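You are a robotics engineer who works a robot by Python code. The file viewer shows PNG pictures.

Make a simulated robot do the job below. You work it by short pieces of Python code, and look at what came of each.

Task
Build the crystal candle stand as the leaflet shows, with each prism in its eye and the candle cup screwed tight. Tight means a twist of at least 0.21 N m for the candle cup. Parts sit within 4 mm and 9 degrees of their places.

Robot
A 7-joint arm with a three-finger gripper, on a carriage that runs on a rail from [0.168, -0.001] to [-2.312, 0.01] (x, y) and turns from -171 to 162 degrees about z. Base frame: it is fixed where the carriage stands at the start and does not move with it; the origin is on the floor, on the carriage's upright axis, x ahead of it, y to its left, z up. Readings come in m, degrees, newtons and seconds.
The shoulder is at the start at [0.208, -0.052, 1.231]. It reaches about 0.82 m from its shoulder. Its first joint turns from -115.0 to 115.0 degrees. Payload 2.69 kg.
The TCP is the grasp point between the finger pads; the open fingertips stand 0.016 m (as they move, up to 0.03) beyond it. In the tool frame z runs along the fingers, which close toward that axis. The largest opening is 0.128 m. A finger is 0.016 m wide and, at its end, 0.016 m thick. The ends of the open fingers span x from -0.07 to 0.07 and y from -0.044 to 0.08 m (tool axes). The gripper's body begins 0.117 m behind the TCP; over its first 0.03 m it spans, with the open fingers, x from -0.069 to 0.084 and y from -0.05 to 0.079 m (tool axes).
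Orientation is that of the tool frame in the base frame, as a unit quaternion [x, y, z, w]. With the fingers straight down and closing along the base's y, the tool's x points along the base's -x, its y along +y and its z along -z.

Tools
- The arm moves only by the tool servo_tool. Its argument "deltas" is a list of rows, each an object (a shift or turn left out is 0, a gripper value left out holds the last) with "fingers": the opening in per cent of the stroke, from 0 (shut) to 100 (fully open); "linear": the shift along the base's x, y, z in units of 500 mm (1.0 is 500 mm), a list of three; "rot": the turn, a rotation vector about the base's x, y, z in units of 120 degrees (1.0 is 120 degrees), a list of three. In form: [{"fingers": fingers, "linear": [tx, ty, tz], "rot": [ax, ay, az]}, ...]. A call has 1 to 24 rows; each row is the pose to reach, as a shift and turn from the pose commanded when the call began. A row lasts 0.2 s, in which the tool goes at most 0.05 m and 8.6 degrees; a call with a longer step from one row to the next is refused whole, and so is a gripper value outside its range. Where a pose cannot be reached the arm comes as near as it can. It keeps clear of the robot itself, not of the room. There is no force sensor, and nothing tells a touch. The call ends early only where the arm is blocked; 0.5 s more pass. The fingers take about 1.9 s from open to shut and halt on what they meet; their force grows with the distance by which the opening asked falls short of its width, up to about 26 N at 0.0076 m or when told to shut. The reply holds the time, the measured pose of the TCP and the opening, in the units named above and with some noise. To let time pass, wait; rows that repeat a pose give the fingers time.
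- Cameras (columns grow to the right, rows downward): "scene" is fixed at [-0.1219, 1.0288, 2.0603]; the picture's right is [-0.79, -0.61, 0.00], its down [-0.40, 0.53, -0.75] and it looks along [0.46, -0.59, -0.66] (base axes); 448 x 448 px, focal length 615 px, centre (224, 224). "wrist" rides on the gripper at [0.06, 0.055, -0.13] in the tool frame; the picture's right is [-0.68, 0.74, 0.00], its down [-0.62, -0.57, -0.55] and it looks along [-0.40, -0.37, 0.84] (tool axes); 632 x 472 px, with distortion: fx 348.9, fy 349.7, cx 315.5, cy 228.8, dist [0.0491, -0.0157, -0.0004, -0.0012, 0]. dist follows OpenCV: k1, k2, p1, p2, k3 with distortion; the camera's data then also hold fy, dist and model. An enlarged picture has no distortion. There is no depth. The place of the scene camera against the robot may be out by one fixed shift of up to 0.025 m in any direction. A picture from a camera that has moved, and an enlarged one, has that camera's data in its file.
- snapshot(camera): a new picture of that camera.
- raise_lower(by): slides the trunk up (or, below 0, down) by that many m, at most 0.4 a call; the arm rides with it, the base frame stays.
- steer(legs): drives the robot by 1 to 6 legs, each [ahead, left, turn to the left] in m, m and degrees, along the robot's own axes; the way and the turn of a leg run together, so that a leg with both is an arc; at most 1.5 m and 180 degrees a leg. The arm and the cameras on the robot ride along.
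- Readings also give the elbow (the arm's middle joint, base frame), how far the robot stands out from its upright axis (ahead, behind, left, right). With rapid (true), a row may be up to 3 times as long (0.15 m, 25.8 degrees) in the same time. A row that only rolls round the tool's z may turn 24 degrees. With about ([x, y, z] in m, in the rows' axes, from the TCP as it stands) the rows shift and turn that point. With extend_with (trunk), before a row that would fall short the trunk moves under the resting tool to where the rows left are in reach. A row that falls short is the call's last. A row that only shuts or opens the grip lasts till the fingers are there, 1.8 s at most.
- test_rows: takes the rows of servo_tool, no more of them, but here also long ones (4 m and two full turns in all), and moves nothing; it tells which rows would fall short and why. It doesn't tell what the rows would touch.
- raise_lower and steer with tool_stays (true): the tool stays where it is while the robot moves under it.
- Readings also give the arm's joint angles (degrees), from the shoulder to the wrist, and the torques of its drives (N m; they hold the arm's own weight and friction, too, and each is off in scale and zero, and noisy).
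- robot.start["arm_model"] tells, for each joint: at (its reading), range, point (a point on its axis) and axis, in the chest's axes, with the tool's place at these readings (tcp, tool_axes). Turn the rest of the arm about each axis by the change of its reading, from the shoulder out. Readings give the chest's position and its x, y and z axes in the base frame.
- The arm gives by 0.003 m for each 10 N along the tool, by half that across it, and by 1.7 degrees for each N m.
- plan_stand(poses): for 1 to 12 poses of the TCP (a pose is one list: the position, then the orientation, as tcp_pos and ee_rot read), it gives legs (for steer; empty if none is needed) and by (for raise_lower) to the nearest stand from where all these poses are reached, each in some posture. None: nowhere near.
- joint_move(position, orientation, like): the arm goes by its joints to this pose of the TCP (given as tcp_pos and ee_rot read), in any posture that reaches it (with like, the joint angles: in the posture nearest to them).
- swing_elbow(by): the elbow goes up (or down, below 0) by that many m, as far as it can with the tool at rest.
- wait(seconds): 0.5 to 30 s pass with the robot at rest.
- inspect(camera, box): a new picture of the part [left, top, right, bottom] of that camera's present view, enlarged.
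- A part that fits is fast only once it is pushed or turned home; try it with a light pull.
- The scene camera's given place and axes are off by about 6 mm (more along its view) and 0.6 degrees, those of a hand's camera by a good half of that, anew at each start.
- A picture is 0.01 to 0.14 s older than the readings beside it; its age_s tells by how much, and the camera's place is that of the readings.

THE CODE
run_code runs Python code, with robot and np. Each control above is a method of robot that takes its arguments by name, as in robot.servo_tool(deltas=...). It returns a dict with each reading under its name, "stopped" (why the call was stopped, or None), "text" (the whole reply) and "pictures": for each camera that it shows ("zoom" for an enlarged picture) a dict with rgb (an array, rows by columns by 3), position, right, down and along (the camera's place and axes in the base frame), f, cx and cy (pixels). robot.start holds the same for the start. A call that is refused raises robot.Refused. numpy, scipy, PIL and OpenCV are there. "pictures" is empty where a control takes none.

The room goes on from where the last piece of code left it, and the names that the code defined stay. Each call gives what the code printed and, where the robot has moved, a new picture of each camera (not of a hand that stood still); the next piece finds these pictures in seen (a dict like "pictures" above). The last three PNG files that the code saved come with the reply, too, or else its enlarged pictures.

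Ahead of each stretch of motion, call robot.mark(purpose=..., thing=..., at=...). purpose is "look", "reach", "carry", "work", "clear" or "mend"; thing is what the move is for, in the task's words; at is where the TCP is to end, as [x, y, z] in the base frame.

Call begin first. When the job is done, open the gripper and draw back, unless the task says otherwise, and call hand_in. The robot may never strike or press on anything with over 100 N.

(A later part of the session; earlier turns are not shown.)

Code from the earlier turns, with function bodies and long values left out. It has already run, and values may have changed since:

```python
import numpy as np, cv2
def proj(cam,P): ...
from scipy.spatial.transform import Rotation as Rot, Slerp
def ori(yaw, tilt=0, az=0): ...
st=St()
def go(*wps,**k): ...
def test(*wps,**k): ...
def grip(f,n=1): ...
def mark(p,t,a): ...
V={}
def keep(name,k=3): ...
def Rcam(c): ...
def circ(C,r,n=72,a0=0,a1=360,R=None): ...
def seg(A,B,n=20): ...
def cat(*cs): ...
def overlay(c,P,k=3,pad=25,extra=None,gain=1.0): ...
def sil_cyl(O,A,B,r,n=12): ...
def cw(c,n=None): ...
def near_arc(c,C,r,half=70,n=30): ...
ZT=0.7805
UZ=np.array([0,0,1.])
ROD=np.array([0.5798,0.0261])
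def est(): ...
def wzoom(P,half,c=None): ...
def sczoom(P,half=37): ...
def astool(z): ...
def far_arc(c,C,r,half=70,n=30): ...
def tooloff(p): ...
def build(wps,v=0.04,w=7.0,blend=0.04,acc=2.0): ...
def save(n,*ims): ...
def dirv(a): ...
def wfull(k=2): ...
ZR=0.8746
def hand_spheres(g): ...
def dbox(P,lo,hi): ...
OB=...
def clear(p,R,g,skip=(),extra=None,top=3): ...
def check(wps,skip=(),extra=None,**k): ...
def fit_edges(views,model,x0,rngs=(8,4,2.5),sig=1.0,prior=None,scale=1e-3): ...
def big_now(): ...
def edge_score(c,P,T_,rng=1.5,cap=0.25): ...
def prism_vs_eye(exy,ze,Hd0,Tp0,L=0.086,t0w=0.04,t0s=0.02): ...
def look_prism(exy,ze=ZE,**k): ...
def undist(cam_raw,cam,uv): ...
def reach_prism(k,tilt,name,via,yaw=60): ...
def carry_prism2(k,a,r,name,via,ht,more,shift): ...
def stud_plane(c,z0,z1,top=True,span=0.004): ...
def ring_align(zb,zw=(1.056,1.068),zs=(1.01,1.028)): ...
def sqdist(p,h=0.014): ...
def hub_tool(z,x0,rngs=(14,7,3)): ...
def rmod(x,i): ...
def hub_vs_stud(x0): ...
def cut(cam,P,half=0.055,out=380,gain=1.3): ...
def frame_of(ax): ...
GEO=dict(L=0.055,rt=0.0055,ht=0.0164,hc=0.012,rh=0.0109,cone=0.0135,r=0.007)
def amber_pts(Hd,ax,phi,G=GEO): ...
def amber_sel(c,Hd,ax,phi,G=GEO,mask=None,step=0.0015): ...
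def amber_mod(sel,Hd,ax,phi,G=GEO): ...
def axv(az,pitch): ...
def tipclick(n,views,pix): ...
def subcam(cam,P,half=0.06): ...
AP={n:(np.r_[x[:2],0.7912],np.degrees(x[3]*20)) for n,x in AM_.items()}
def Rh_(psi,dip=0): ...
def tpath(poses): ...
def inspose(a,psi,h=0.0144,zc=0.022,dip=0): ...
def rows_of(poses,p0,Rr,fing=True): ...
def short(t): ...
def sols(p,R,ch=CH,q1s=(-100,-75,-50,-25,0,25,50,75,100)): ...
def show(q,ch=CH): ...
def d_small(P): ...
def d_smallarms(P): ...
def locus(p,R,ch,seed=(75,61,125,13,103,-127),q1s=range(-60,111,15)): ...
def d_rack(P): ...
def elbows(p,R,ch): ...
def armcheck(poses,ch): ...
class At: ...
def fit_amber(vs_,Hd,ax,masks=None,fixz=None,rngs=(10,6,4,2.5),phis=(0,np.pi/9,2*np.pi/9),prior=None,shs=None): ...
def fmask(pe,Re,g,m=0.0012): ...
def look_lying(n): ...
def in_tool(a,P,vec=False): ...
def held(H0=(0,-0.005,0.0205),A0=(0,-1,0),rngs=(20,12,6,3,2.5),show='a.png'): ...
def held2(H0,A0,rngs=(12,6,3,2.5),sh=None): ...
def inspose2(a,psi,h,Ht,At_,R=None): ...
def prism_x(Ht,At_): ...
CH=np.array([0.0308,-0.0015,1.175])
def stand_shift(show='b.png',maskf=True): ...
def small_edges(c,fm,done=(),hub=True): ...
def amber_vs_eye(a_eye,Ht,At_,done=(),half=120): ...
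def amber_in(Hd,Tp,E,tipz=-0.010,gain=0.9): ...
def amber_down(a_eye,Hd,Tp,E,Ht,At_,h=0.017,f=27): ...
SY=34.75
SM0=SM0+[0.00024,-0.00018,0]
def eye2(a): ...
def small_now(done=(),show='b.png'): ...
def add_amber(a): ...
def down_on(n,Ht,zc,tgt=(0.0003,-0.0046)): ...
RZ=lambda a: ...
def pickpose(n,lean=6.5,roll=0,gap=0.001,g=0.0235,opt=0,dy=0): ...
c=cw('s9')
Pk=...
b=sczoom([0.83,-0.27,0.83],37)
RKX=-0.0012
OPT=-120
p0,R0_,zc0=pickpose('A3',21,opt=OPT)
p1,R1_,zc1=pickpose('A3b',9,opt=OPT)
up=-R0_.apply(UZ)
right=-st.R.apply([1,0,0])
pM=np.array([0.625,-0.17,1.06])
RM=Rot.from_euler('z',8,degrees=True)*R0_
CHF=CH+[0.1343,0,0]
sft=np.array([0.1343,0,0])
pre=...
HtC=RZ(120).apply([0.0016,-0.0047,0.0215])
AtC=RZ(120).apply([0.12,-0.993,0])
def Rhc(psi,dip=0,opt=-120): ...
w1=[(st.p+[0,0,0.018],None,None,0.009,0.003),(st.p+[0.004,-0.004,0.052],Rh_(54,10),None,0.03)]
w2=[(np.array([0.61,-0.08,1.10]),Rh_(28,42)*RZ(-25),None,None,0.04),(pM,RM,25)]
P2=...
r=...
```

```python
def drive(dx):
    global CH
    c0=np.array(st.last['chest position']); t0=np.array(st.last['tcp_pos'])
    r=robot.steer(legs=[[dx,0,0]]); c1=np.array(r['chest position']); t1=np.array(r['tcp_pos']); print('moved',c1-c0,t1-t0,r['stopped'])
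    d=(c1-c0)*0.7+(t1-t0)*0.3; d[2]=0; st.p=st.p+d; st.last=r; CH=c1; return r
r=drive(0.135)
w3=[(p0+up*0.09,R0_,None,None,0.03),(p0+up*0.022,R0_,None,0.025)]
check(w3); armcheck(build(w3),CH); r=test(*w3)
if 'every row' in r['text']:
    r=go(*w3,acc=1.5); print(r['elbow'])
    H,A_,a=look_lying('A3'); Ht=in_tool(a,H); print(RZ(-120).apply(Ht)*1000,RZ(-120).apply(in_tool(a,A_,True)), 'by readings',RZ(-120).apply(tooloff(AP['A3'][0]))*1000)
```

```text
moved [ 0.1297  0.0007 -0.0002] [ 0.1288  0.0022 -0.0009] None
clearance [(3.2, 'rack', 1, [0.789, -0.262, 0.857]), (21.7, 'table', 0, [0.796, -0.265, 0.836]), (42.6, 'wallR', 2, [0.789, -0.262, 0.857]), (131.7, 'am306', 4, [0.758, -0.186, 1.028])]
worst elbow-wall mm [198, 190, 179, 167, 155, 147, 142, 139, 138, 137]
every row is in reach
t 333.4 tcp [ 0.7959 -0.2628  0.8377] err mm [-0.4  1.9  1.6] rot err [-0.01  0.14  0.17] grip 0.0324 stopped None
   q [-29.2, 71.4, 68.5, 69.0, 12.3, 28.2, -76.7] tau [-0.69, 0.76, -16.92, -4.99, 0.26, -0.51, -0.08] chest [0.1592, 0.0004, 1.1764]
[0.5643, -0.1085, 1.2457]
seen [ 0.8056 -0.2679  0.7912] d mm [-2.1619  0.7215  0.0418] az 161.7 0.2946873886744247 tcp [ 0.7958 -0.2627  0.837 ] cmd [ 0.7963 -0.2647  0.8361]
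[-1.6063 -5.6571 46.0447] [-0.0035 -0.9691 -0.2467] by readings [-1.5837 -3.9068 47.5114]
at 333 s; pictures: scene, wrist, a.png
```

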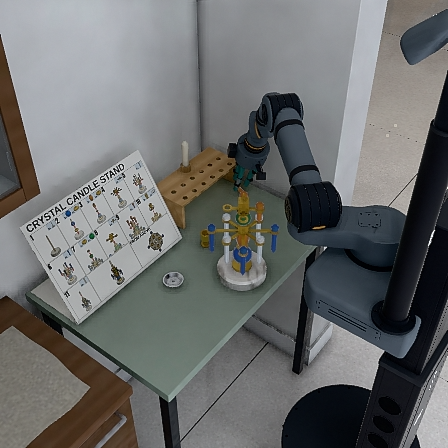

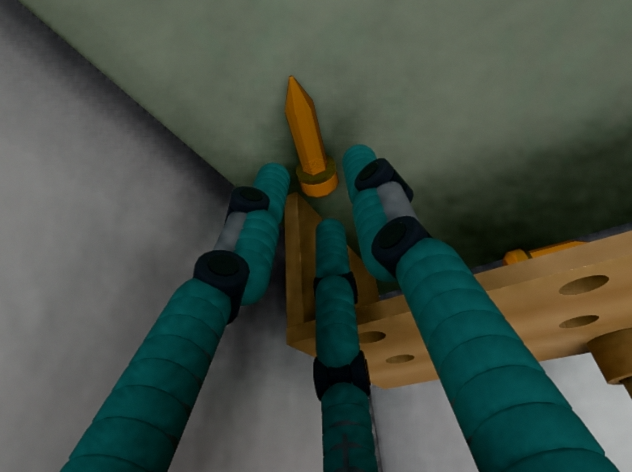

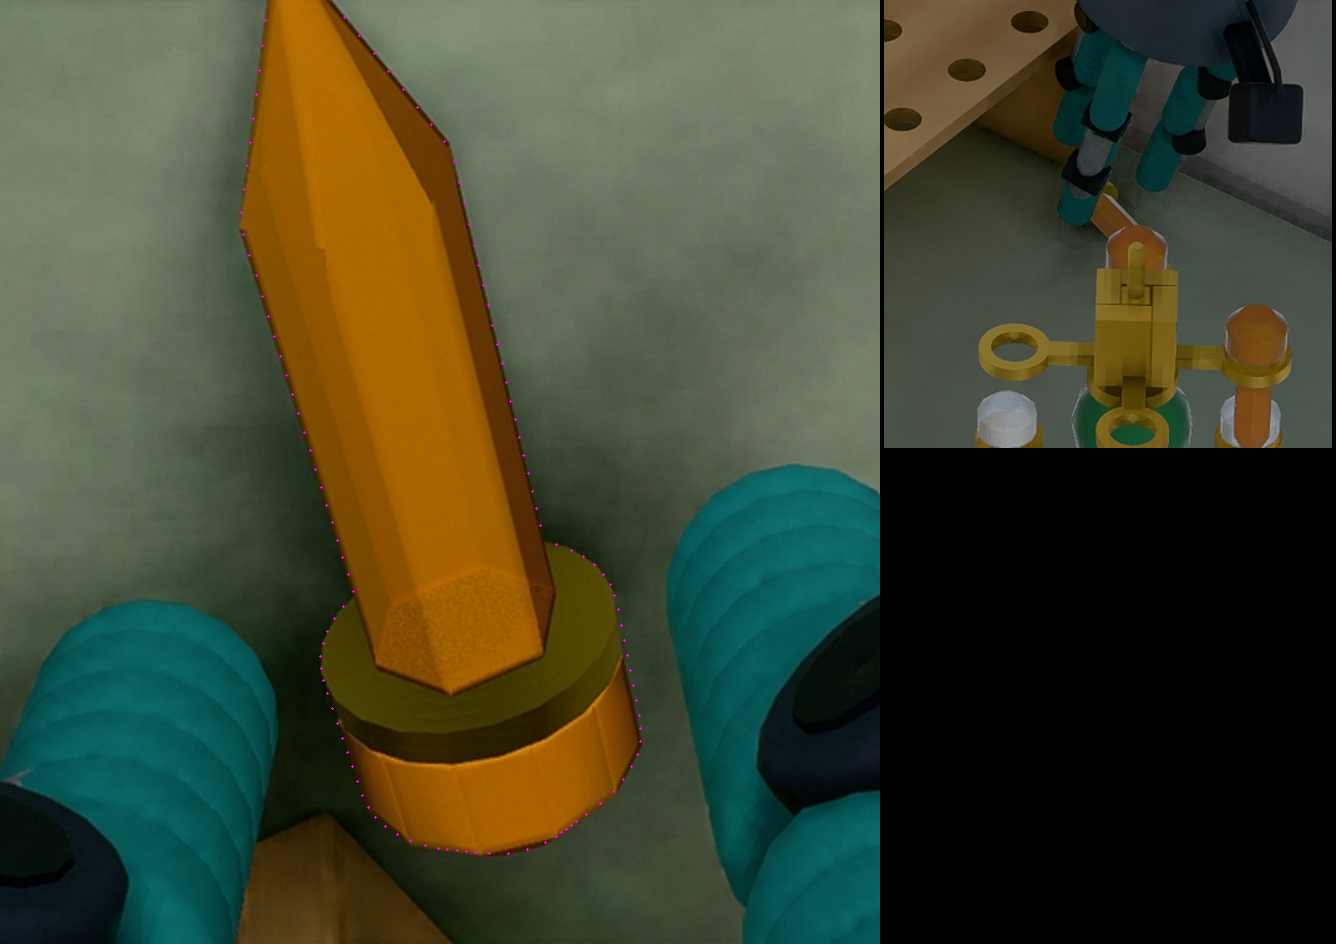

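```python
V['a4_1']=wzoom([1.0,-0.165,0.79],53); keep('s11')
Rb=st.R*RZ(120)
d=Rb.apply([(-0.0016-0.0003)*0.7,-0.0003,0.0466-zc0]); pG=st.p+d; print(pG,p0)
go((pG+up*0.008,None,None,0.012),(pG,None,None,0.006),blend=0.002,acc=1.0)
H,A_,a=look_lying('A3'); Ht=in_tool(a,H); print(RZ(-120).apply(Ht)*1000,RZ(-120).apply(in_tool(a,A_,True)), 'by readings',RZ(-120).apply(tooloff(AP['A3'][0]))*1000)
V['a4_2']=wzoom([1.0,-0.165,0.79],53); save('b.png',V['a4_1']['rgb'],V['a4_2']['rgb'])
```

```text
s11 cam in tool [ 0.0604  0.0555 -0.1288] 6.8 s
[ 0.8032 -0.2685  0.8152] [ 0.8038 -0.2673  0.8156]
t 334.8 tcp [ 0.8035 -0.2666  0.8161] err mm [0.3 1.9 0.9] rot err [-0.01  0.14  0.17] grip 0.0324 stopped None
   q [-28.3, 70.2, 72.9, 64.4, 12.0, 28.3, -76.2] tau [0.41, 0.59, -17.44, -5.34, 0.15, -0.41, 0.01] chest [0.161, -0.0001, 1.175]
seen [ 0.8063 -0.2683  0.7912] d mm [-1.4611  0.2831  0.044 ] az 161.5 0.35289384829409753 tcp [ 0.8035 -0.2668  0.8154] cmd [ 0.8032 -0.2685  0.8152]
[-0.2304 -5.4098 23.0551] [-0.0031 -0.9687 -0.2482] by readings [-0.2549 -4.2682 24.2804]
at 335 s; pictures: scene, wrist, a.png, b.png
```

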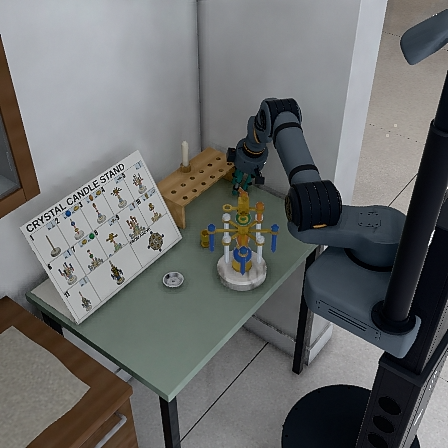

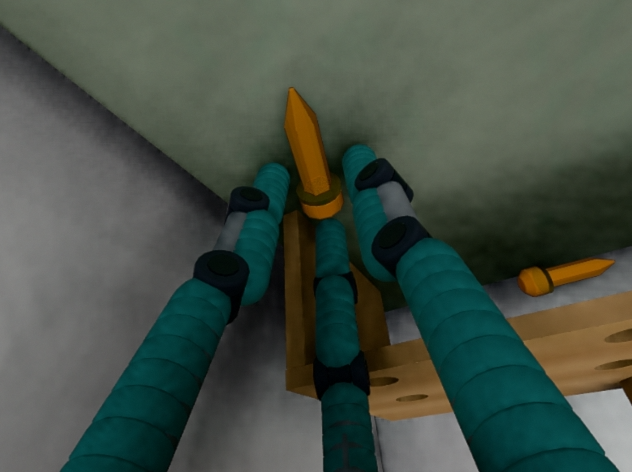

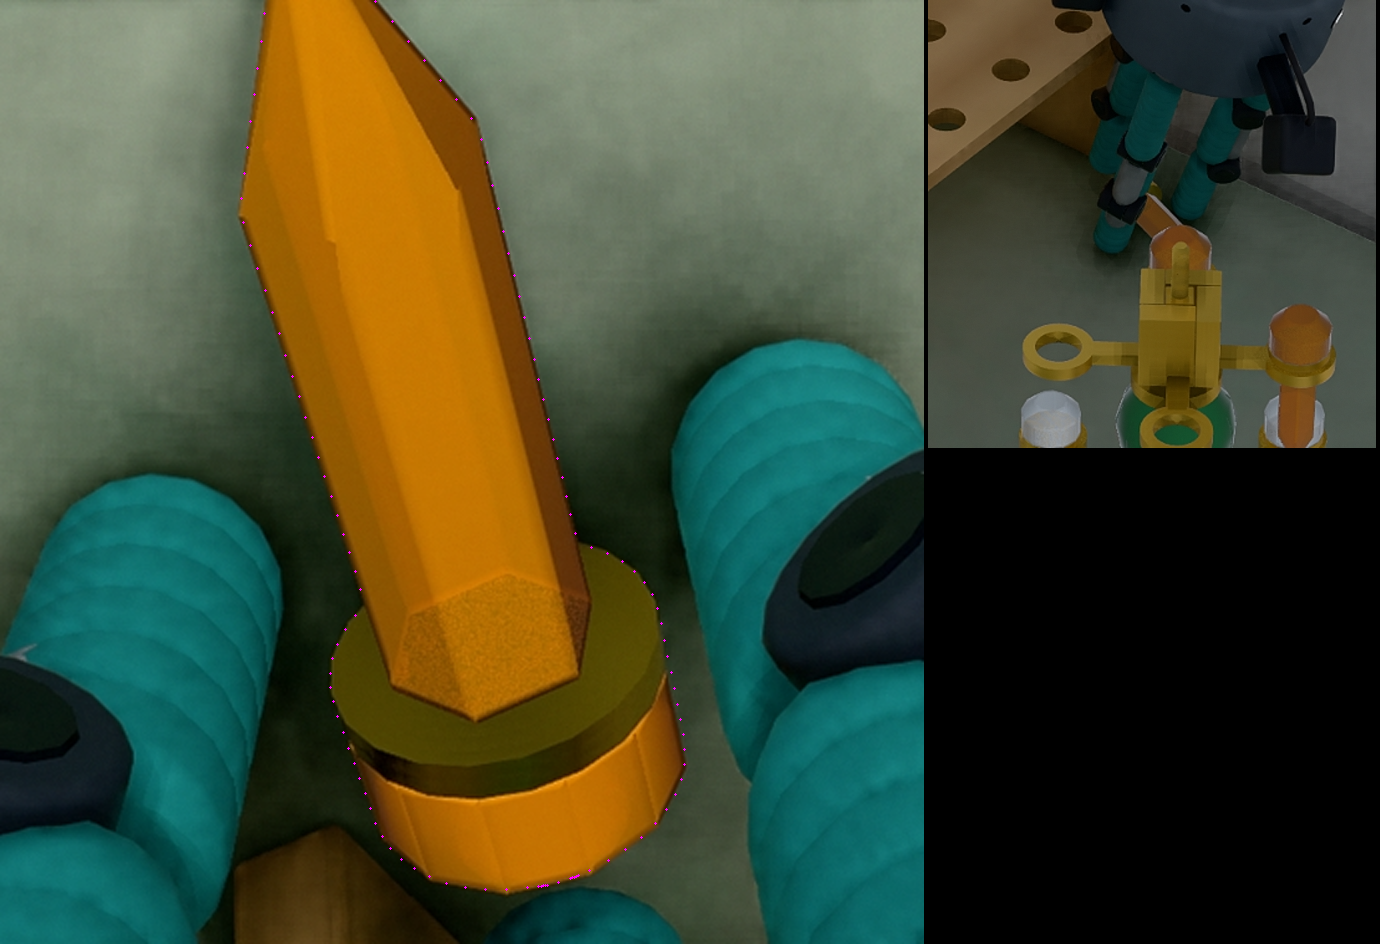

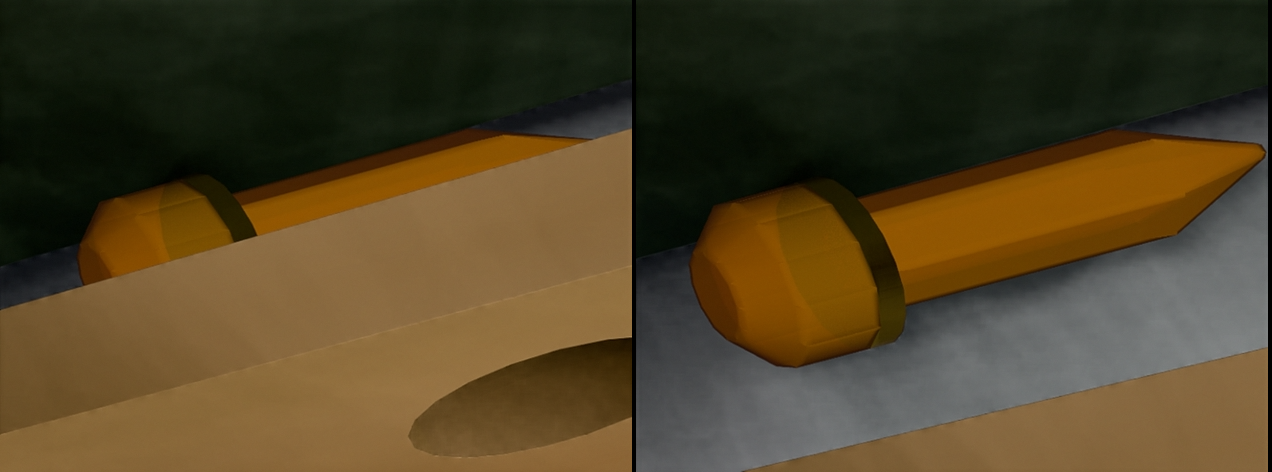

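```python
keep('s12'); V['a4_3']=wzoom([1.0,-0.165,0.79],90)
off=pG-p0; off[2]=0.0
wd=[((p0*0.6+p1*0.4)+off+[0,0,0.0002],Slerp([0,1],Rot.concatenate([R0_,R1_]))(0.35),21.5,0.004),(p1+off-[0,0,0.0003],R1_,21.5,0.004)]
check(wd,w=3,acc=1.0,blend=0.0)
go(*wd,w=3,acc=1.0,blend=0.0)
AP['A3b']=(AP['A3b'][0]+dirv(161)*-0.002,161.3)
H,A_,a=look_lying('A3b'); Ht=in_tool(a,H); print(RZ(-120).apply(Ht)*1000,RZ(-120).apply(in_tool(a,A_,True)))
```

```text
s12 cam in tool [ 0.0604  0.0551 -0.1286] 7.8 s
clearance [(1.1, 'table', 0, [0.802, -0.268, 0.815]), (4.3, 'rack', 1, [0.802, -0.268, 0.815])]
t 336.4 tcp [ 0.7887 -0.2632  0.8136] err mm [-0.6  1.2  0.4] rot err [-0.33  0.14  0.07] grip 0.0266 stopped None
   q [-16.5, 54.9, 73.1, 60.3, -7.2, 44.2, -63.8] tau [-0.51, 0.95, -17.53, -4.51, 0.11, -0.27, -0.01] chest [0.161, 0.0, 1.1751]
seen [ 0.7881 -0.2626  0.7912] d mm [-2.3961  0.8355  0.0306] az 160.3 0.1192855749783371 tcp [ 0.7889 -0.2633  0.8129] cmd [ 0.7893 -0.2644  0.8132]
[ 0.5647 -4.4938 20.4925] [ 0.0184 -0.9988 -0.0461]
at 336 s; pictures: scene, wrist, a.png
```

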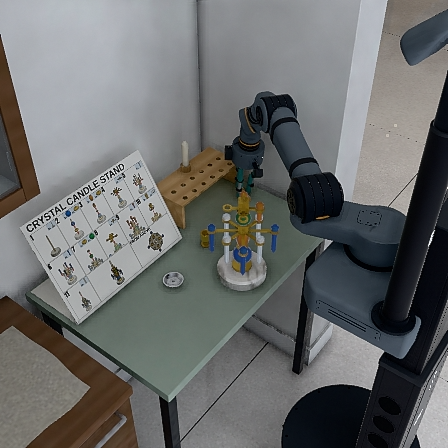

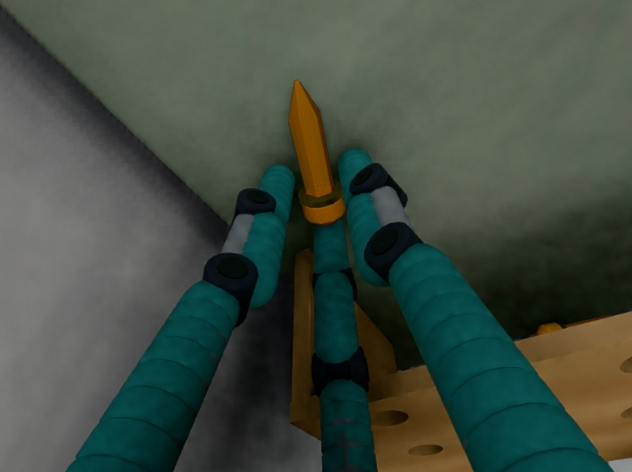

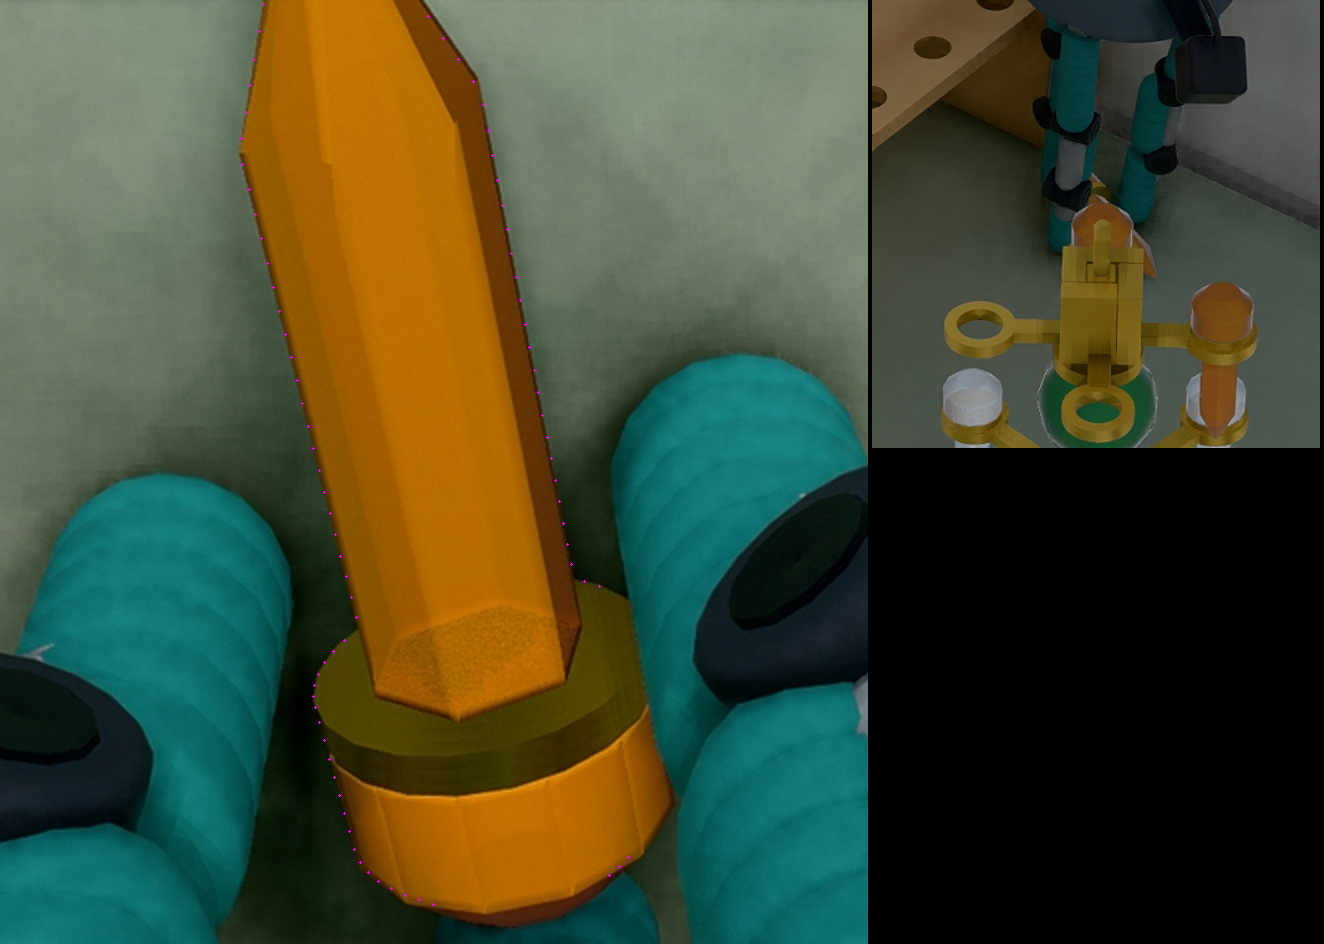

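```python
grip(12)
mark('carry','amber prism 3',inspose(36,-95)[0])
go((st.p+[-0.012,0.005,0.05],None,None,0.018),acc=1.0)
Ht,At_=held(RZ(120).apply([0.0006,-0.0045,0.0205]),RZ(120).apply([0.03,-1,-0.02]),rngs=(30,20,12,6,3,2.5)); print(RZ(-120).apply(Ht)*1000,RZ(-120).apply(At_))
```

```text
t 337.4 tcp [ 0.7884 -0.2647  0.8143] err mm [-0.9 -0.3  1.1] rot err [-0.33  0.14  0.07] grip 0.0231 stopped None
   q [-16.3, 54.6, 73.1, 60.2, -7.4, 44.5, -63.8] tau [0.07, 0.15, -16.19, -4.52, 0.08, -0.07, -0.05] chest [0.1607, 0.0001, 1.1751]
t 338.7 tcp [ 0.7773 -0.2593  0.8633] err mm [-0.   0.1  0.1] rot err [-0.31  0.03  0.07] grip 0.0231 stopped None
   q [-19.1, 58.4, 64.5, 66.5, -8.1, 47.2, -65.4] tau [-0.21, 0.46, -17.35, -4.83, 0.01, -0.13, 0.0] chest [0.161, -0.0001, 1.175]
in tool [ 5.23  4.83 18.92] axis [ 0.795  0.605 -0.043] 0.04
[ 1.5724 -6.946  18.9241] [ 0.1268 -0.991  -0.0435]
at 339 s; pictures: scene, wrist, a.png
```

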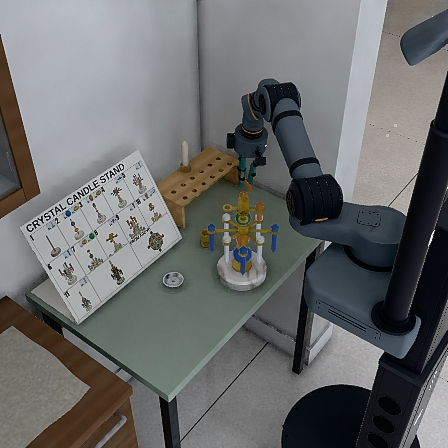

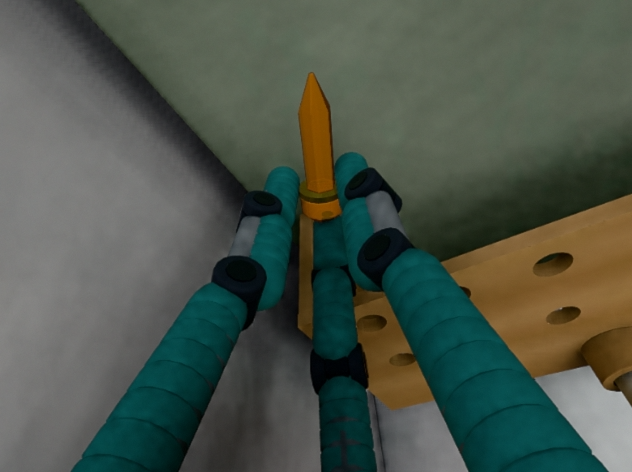

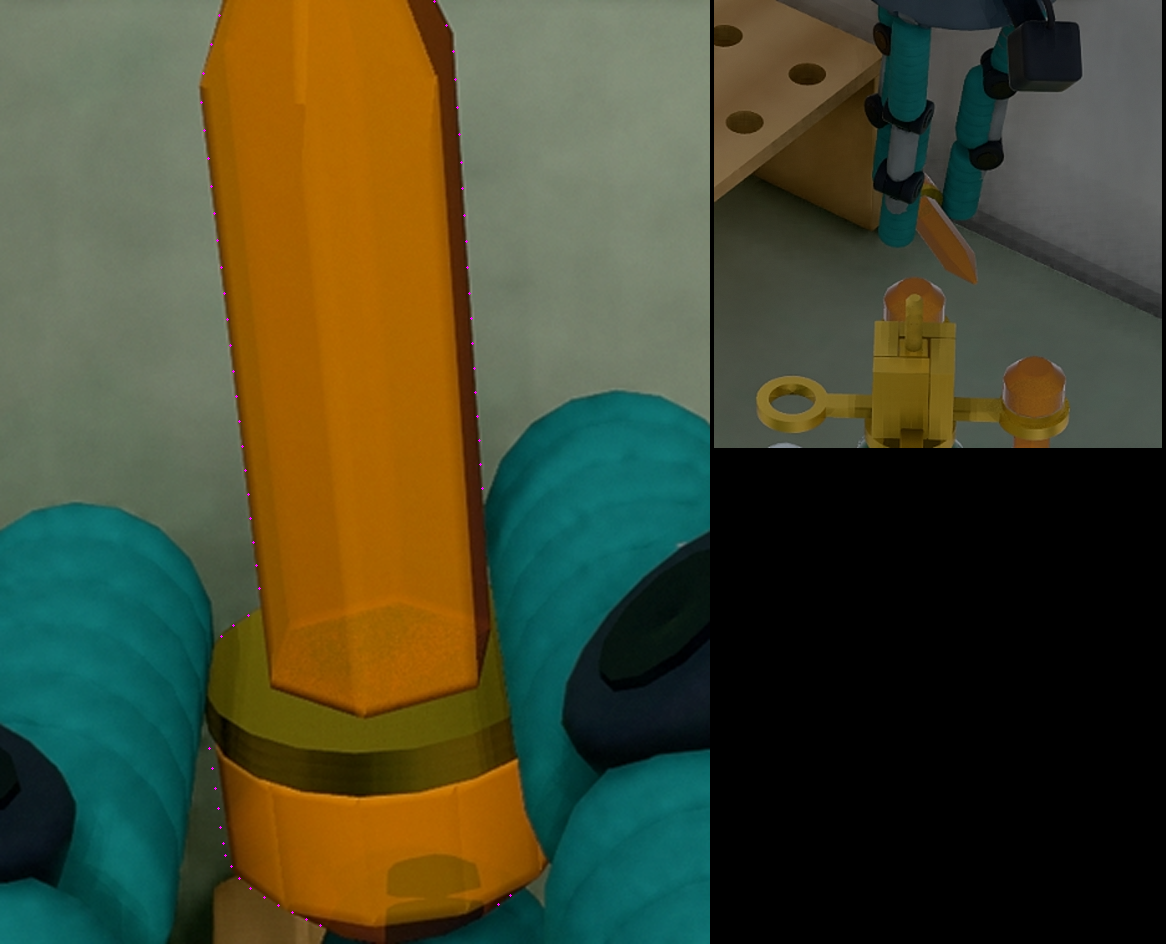

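```python
al=Ht-astool(a)['position']; Ht=Ht+al/np.linalg.norm(al)*0.002; PX=prism_x(Ht,At_); print(Ht)
OB['cab']=lambda P:dbox(P,[0.6,0.49,1.28],[1.1,1.5,2.2])
def left_path(a_eye,psi):
    pI,RI=inspose2(a_eye,psi,0.0585,Ht,At_,Rhc(psi))
    return pI,RI,[(np.array([0.745,-0.17,1.0]),Rhc(-22,78),None,None,0.05),(np.array([0.715,-0.04,1.11]),Rhc(psi*0.5,55),None,None,0.05),(np.array([0.665,0.04,1.125]),Rhc(psi*0.85,22),None,None,0.03),(pI+[0,0,0.015],RI,None,None,0.005),(pI,RI,None,0.012)]
for psi in (-95,-102,-108,-114):
    pI,RI,w2=left_path(36,psi); print(psi,len(build(w2,w=7.5)))
    check(w2,extra=PX); print(short(test(*(w2+[(pI-[0,0,0.04],)]))['text'])[:0])
    p,R=inspose2(36,psi,0.019,Ht,At_,Rhc(psi)); print('   ',clear(p,R,0.0235,top=3),clear(p,R,0.033,top=2))
```

```text
[0.0046 0.0043 0.0207]
-95 22
clearance [(8.0, 'smallarms', 9, [0.615, 0.071, 1.086]), (20.7, 'small', 9, [0.615, 0.071, 1.086]), (22.8, 'rack', 1, [0.775, -0.254, 0.871]), (40.2, 'wallR', 5, [0.775, -0.254, 0.871])]
every row is in reach

    [(2.8, 'small', 0), (5.2, 'smallarms', 0), (12.7, 'rod', 0)] [(-1.1, 'small', 0), (4.2, 'smallarms', 0)]
-102 23
clearance [(8.0, 'smallarms', 9, [0.618, 0.07, 1.086]), (20.7, 'small', 9, [0.618, 0.07, 1.086]), (22.8, 'rack', 1, [0.775, -0.254, 0.871]), (40.4, 'wallR', 5, [0.775, -0.254, 0.871])]
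every row is in reach

    [(4.3, 'small', 0), (5.2, 'smallarms', 0), (14.0, 'stack', 0)] [(1.4, 'small', 0), (4.2, 'smallarms', 0)]
-108 24
clearance [(8.0, 'smallarms', 9, [0.62, 0.07, 1.086]), (20.7, 'small', 9, [0.62, 0.07, 1.086]), (22.8, 'rack', 1, [0.775, -0.254, 0.871]), (40.3, 'wallR', 5, [0.775, -0.254, 0.871])]
every row is in reach

    [(5.2, 'smallarms', 0), (6.1, 'small', 0), (14.5, 'stack', 0)] [(4.2, 'smallarms', 0), (4.3, 'small', 0)]
-114 24
clearance [(8.0, 'smallarms', 9, [0.622, 0.069, 1.086]), (20.7, 'small', 9, [0.622, 0.069, 1.086]), (22.9, 'rack', 1, [0.775, -0.254, 0.871]), (40.4, 'wallR', 5, [0.775, -0.254, 0.871])]
would fall short: row 21, 22, 23, 24 (row 21: joint 6 at its end (1 is at the shoulder); short by 0.013 m and 6.0 degrees; no clear posture reaches the last pose from here; it does with the tool turned by [14.0, -6.0, 2.0] degrees about the base axes; with extend_with the robot looks for a place from which the rows are in reach)

    [(5.2, 'smallarms', 0), (8.2, 'small', 0), (15.3, 'stack', 0)] [(4.2, 'smallarms', 0), (7.1, 'small', 0)]
at 339 s; pictures: scene, wrist
```

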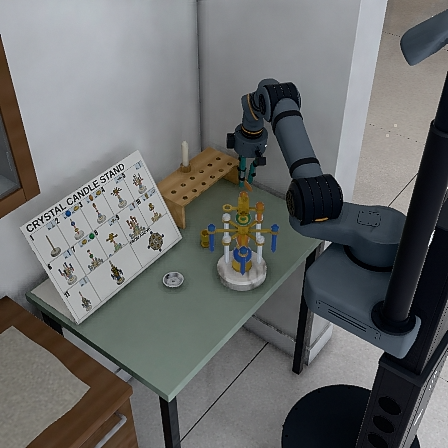

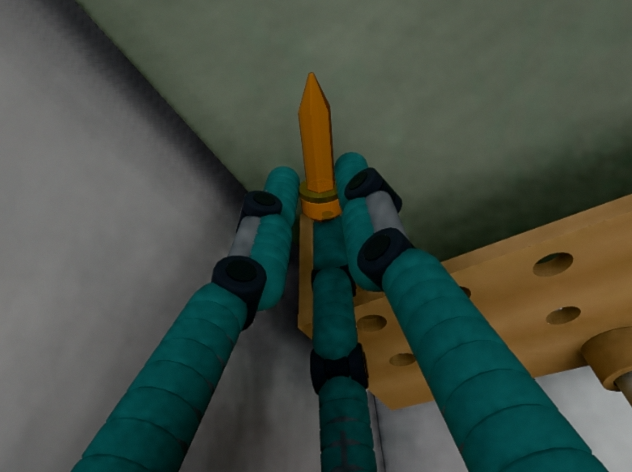

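```python
pI,RI,w2=left_path(36,-102)
r=go(*w2,w=7.5); print(r['elbow'])
save('b.png',wfull(2)['rgb'],sczoom([*eye2(36),1.04],37)['rgb'])
```

```text
t 343.7 tcp [0.6173 0.0727 1.0877] err mm [-0.5  2.3  1.2] rot err [-0.07  0.3  -0.32] grip 0.0229 stopped None
   q [-67.6, 41.5, 69.0, 75.5, -120.0, 150.0, 51.0] tau [-0.64, 0.77, -15.05, -2.55, -0.83, -0.11, 0.04] chest [0.1611, 0.0, 1.1748]
[0.5251, 0.2716, 1.2469]
at 344 s; pictures: scene, wrist, b.png
```

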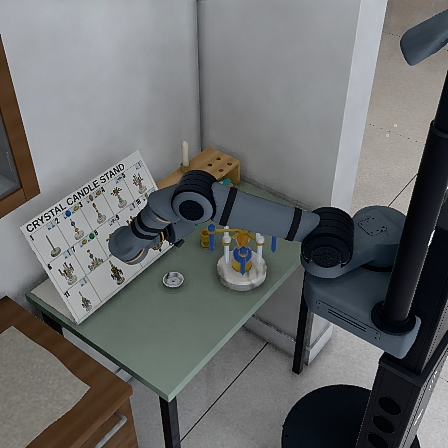

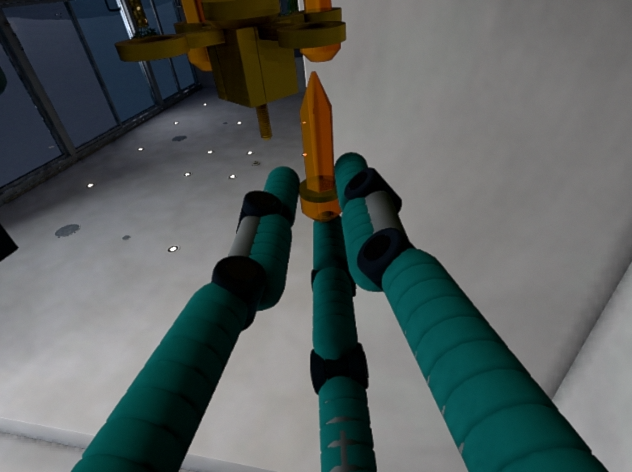

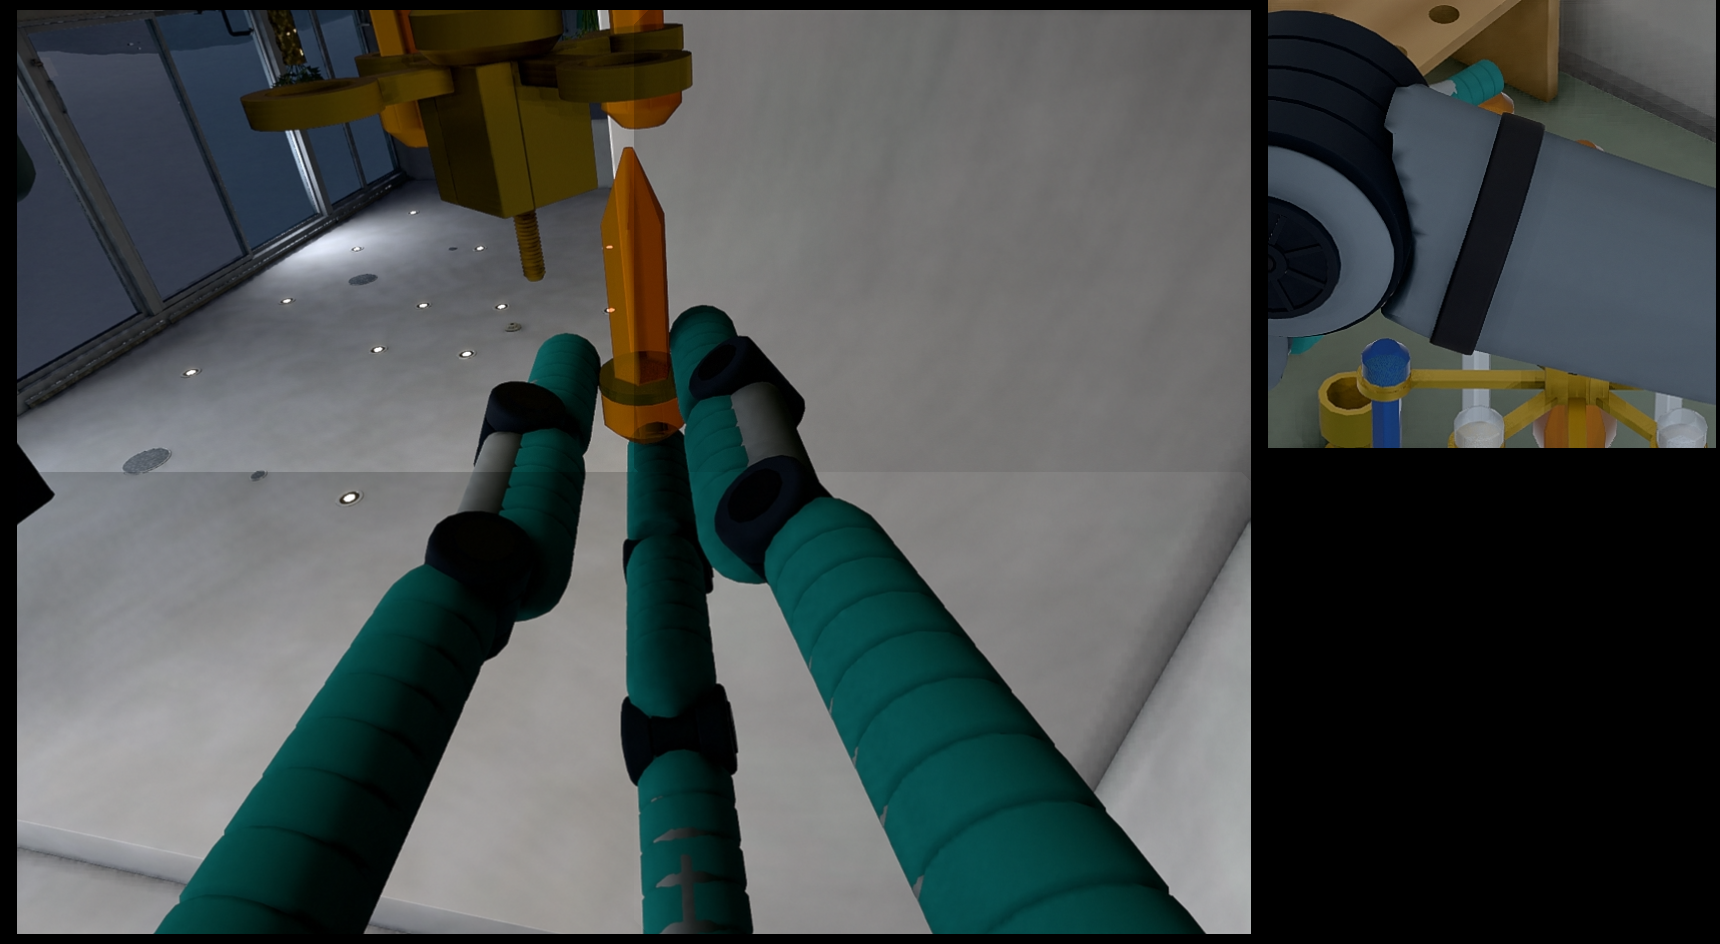

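```python
def amber_fine(z,H0,A0,free=False,G=None,show=None,g=None):
    """single view, camera z in any frame; silhouettes of the shaft, the collar's circles and the hex foot"""
    G=dict(G or GEO); e1,e2=frame_of(A0); fm=z.get('fm')
    def un(x):
        a_=A0+e1*x[3]*20+e2*x[4]*20; Gx=dict(G,L=x[6],cone=x[7],r=x[8]); return x[:3],a_/np.linalg.norm(a_),x[5]*100,Gx
    def rings(x):
        H,A_,ph,Gx=un(x); f1,f2=frame_of(A_); Rr=Rot.from_matrix(np.c_[f1,f2,np.cross(f1,f2)]); v=Rr.inv().apply(z['position']-H); an=np.degrees(np.arctan2(v[1],v[0]))
        below=(z['position']-H)@A_>0
        if below: return cat(circ(H,0.011,60,an-135,an+135,Rr),circ(H-A_*0.003,0.011,30,an-65,an+65,Rr))
        return cat(circ(H,0.011,40,an-85,an+85,Rr))
    best=None
    for ph in (0,np.pi/9,2*np.pi/9):
        x=np.r_[H0,0,0,ph/100,G['L'],G['cone'],G['r']]
        for rng in (14,8,4,2.5):
            sel=amber_sel(z,*un(x),mask=fm,step=0.001); sel=sel[sel[:,0]==1]
            Pr,_=rings(x); ok=np.array([fm(z,p,None) if fm else True for p in Pr])
            m=lambda x,i: cat(amber_mod(sel,*un(x)),tuple(q[ok] for q in rings(x)))
            x,e=fit_edges([z],m,x,rngs=(rng,),prior=lambda x:(x[6:9]-[G['L'],G['cone'],G['r']])/(0.002 if free else 0.00002))
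        if best is None or e<best[1]: best=(x,e,m(x,0)[0])
    x,e,Pp=best; return un(x),e,Pp
# calibrate on the lying third prism (known height) and on the present picture
def toolview(a,g):
    t=dict(astool(a)); t['rgb']=a['rgb']; t['fm']=fmask(np.zeros(3),Rot.identity(),g,0.0008); return t
pe,Re=est(); a=wzoom(pe+Re.apply(Ht+At_*0.024),105); t=toolview(a,0.023)
for fr in (False,True):
    (H_,A_,ph,Gx),e,Pp=amber_fine(t,Ht,At_,free=fr); print(fr,(RZ(-120).apply(H_)*1000).round(2),RZ(-120).apply(A_).round(4),round(e,2),{k:round(Gx[k]*1000,2) for k in ('L','cone','r')})
im1=overlay(t,Pp,3,pad=20,gain=1.5)
for n_ in ('s11','s12'):
    c=subcam(cw(n_),AP['A3'][0]-[0.015,0,0],0.05); H0=np.array([0.806,-0.268,0.7912]); A0=axv(np.radians(161.5),np.radians(-6.5))
    for fr in (False,True):
        (H2,A2_,ph,G2),e,P2=amber_fine(c,H0,A0,free=fr); print(n_,fr,H2.round(4),'pitch',np.degrees(np.arcsin(A2_[2])).round(2),round(e,2),{k:round(G2[k]*1000,2) for k in ('L','cone','r')})
save('a.png',im1,overlay(c,P2,3,pad=20,gain=1.5))
```

```text
False [ 1.44 -6.65 20.52] [ 0.1476 -0.9889 -0.017 ] 0.12 {'L': np.float64(50.5), 'cone': np.float64(15.0), 'r': np.float64(7.0)}
True [ 2.19 -9.98 10.94] [ 0.1468 -0.9814 -0.1235] 0.13 {'L': np.float64(49.62), 'cone': np.float64(14.4), 'r': np.float64(6.96)}
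s11 False [ 0.8058 -0.268   0.7909] pitch -6.75 0.24 {'L': np.float64(50.5), 'cone': np.float64(15.0), 'r': np.float64(7.01)}
s11 True [ 0.8071 -0.2687  0.7893] pitch -5.64 0.19 {'L': np.float64(51.27), 'cone': np.float64(14.83), 'r': np.float64(7.14)}
s12 False [ 0.8068 -0.2686  0.7906] pitch -7.0 0.23 {'L': np.float64(50.5), 'cone': np.float64(15.0), 'r': np.float64(7.01)}
s12 True [ 0.8079 -0.2692  0.7893] pitch -5.7 0.17 {'L': np.float64(51.34), 'cone': np.float64(14.79), 'r': np.float64(7.13)}
at 344 s; pictures: a.png
```

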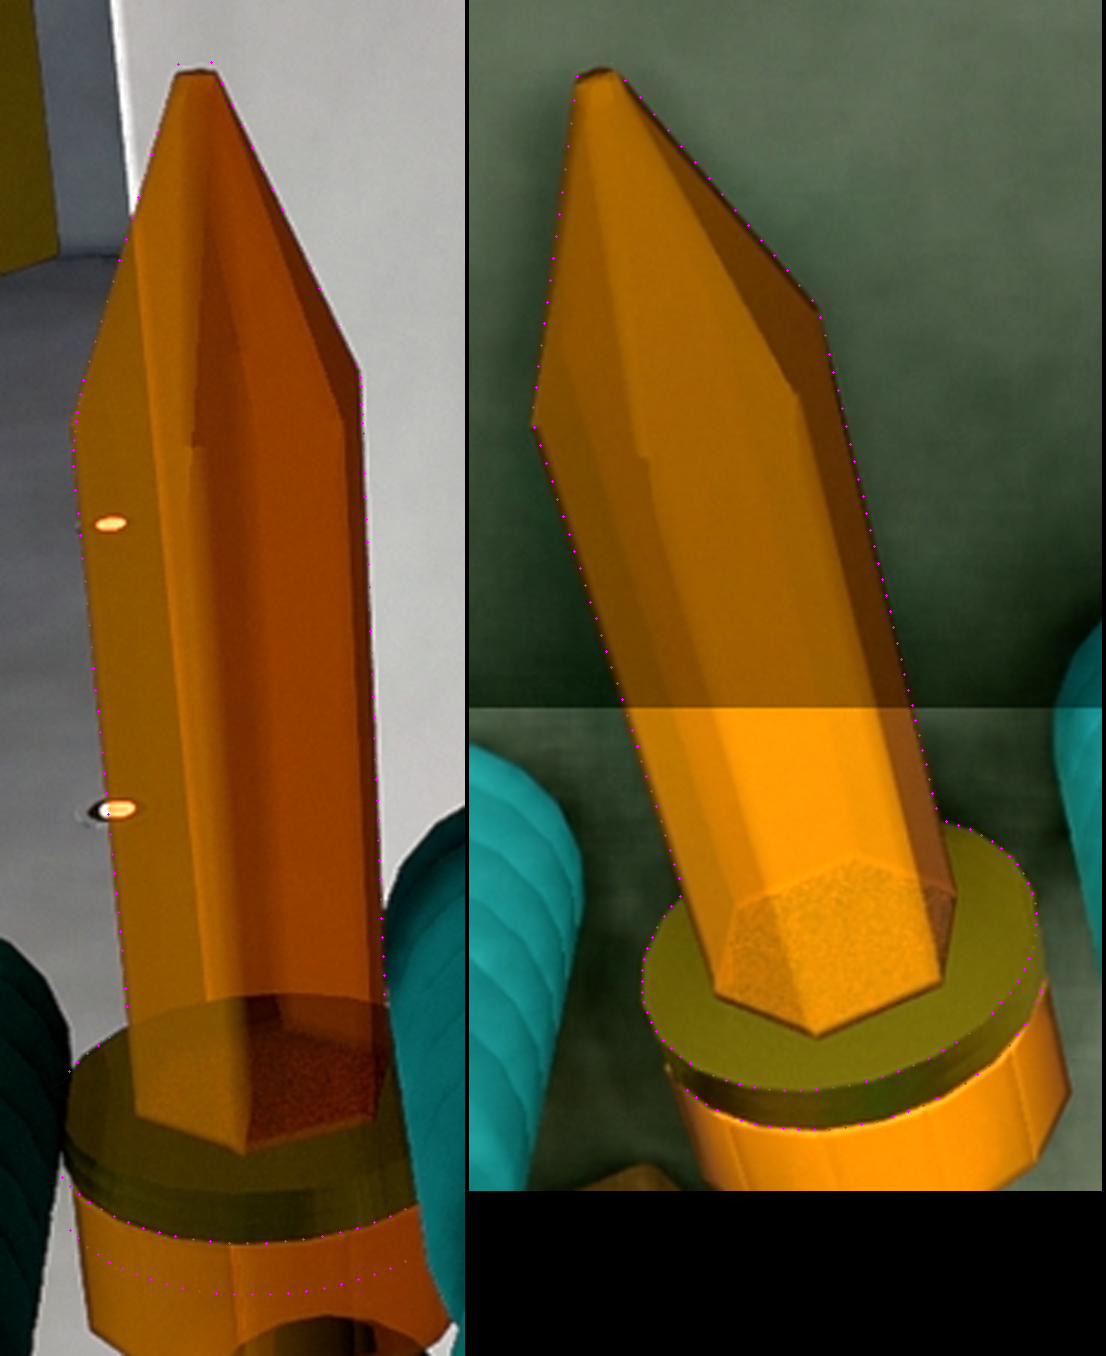

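```python
def amber_fine(z,H0,A0,rngs=(4,3,2.5),G=GEO,full=180,search=True):
    e1,e2=frame_of(A0); fm=z.get('fm'); occ=z.get('occ')
    def un(x):
        a_=A0+e1*x[3]*20+e2*x[4]*20; return x[:3],a_/np.linalg.norm(a_),x[5]*100,G
    def rings(x):
        H,A_,ph,Gx=un(x); f1,f2=frame_of(A_); Rr=Rot.from_matrix(np.c_[f1,f2,np.cross(f1,f2)]); v=Rr.inv().apply(z['position']-H); an=np.degrees(np.arctan2(v[1],v[0]))
        return cat(circ(H,0.011,70,an-full,an+full-0.01,Rr),circ(H-A_*0.003,0.011,40,an-65,an+65,Rr))
    vis=lambda c,p,uv: (fm is None or fm(c,p,uv)) and (occ is None or occ(p))
    best=None; x0=np.r_[H0,0,0,0]; Pr,Tr=rings(x0); ok=np.array([vis(z,p,None) for p in Pr]); s0=np.zeros(3)
    if search:
        _,du,dv=max((edge_score(z,Pr[ok]+z['right']*du+z['down']*dv,Tr[ok],1.0,0.08),du,dv) for du in np.arange(-0.0015,0.00151,0.00015) for dv in np.arange(-0.002,0.00201,0.00015)); s0=z['right']*du+z['down']*dv
    for ph in (0,np.pi/9,2*np.pi/9):
        x=np.r_[H0+s0,0,0,ph/100]
        for k_,rng in enumerate(rngs):
            sel=amber_sel(z,*un(x),mask=vis,step=0.001); sel=sel[sel[:,0]==1]
            Pr,_=rings(x); ok=np.array([vis(z,p,None) for p in Pr])
            m=lambda x,i: cat(amber_mod(sel,*un(x)),tuple(q[ok] for q in rings(x)))
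            x,e=fit_edges([z],m,x,rngs=(rng,rng))
        if best is None or e<best[1]: best=(x,e,m(x,0)[0])
    x,e,Pp=best; return un(x),e,Pp
H0=RZ(120).apply([0.00157,-0.0069,0.0189]); 
(H_,A_,ph,Gx),e,Pp=amber_fine(t,Ht,At_,rngs=(7,5,3,2.5)); print((RZ(-120).apply(H_)*1000).round(2),RZ(-120).apply(A_).round(4),round(e,2))
im1=overlay(t,Pp,3,pad=20,gain=2.2)
def hub_edges(c,done=()):
    """outline edges of the small hub, its free eyes and the stud, as seen from c"""
    O=c['position']; out=[]; Rz_=RZ(SY); cs_=[SM0+Rz_.apply([sx*0.014,sy*0.014,0]) for sx,sy in ((1,1),(-1,1),(-1,-1),(1,-1))]
    vis=[(O-SM0)@Rz_.apply(n)>0.014 for n in ([0,1,0],[-1,0,0],[0,-1,0],[1,0,0])]
    for k in range(4):
        if vis[k]: out.append(seg(cs_[k]+UZ*0.03,cs_[(k+1)%4]+UZ*0.03,16))
        if vis[k]!=vis[k-1]: out.append(seg(cs_[k]+UZ*0.012,cs_[k]+UZ*0.03,14))
    for a_ in (36,126,216,306):
        if a_ in done: continue
        E_=SM0+dirv(a_-36+SY)*0.042; below=O[2]<E_[2]
        out+=[near_arc(c,E_,0.0125,80,24),near_arc(c,E_+UZ*0.005,0.0125,80,24),sil_cyl(O,E_,E_+UZ*0.005,0.0125,5)]
        if below: out+=[far_arc(c,E_,0.0125,80,16),circ(E_,0.008,24)]
    P,T_=cat(*out); Q=Rz_.inv().apply(P-SM0); ok=~((np.minimum(abs(Q[:,0]),abs(Q[:,1]))<0.005)&(np.hypot(Q[:,0],Q[:,1])<0.034)&(Q[:,2]<0.006))
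    return P[ok],T_[ok]
def stand_wrist(a,done,fm,extra=None,rg=0.005):
    P0,T0=hub_edges(a,done); uv=proj(a,P0); h,w=a['rgb'].shape[:2]
    ok=np.array([fm(a,p,u) and 10<u[0]<w-10 and 10<u[1]<h-10 and (extra is None or extra(p,u)) for p,u in zip(P0,uv)]); P0,T0=P0[ok],T0[ok]
    _,du,dv=max((edge_score(a,P0+a['right']*du+a['down']*dv,T0,1.5,0.2),du,dv) for du in np.arange(-rg,rg+1e-5,0.0003) for dv in np.arange(-rg,rg+1e-5,0.0003))
    m=lambda x,i:(RZ(np.degrees(x[3]*50)).apply(P0-SM0)+SM0+x[:3],T0)
    x,e=fit_edges([a],m,np.r_[a['right']*du+a['down']*dv,0],rngs=(6,4,2.5,2),prior=lambda x:x/[0.01,0.01,0.01,0.001]); print('  stand shift',(x[:3]*1000).round(2),'dyaw',np.degrees(x[3]*50).round(2),round(e,2),len(P0)); return x,m(x,0)[0]
a2=wzoom([*ROD,1.04],150); t2=astool(a2); Rw=Rcam(a2)*Rcam(t2).inv(); pw=a2['position']-Rw.apply(t2['position'])
xs_,Ps=stand_wrist(a2,(216,306),fmask(pw,Rw,0.023))
E=SM0+xs_[:3]+dirv(SY+np.degrees(xs_[3]*50))*0.042+UZ*0.005; Hd=pw+Rw.apply(H_); Tp=Hd+Rw.apply(A_)*GEO['L']
print('head-eye',(Hd-E)*1000,'tip-eye',(Tp-E)*1000)
save('a.png',im1,overlay(a2,Ps,3,gain=2.2))
```

```text
[ 1.47 -6.7  20.49] [ 0.1473 -0.9888 -0.0221] 0.12
  stand shift [ 0.08  1.32 -1.11] dyaw 0.24 0.35 248
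head-eye [-1.0232  0.2933 59.9977] tip-eye [-0.4778 -0.9486  9.5159]
at 344 s; pictures: a.png
```

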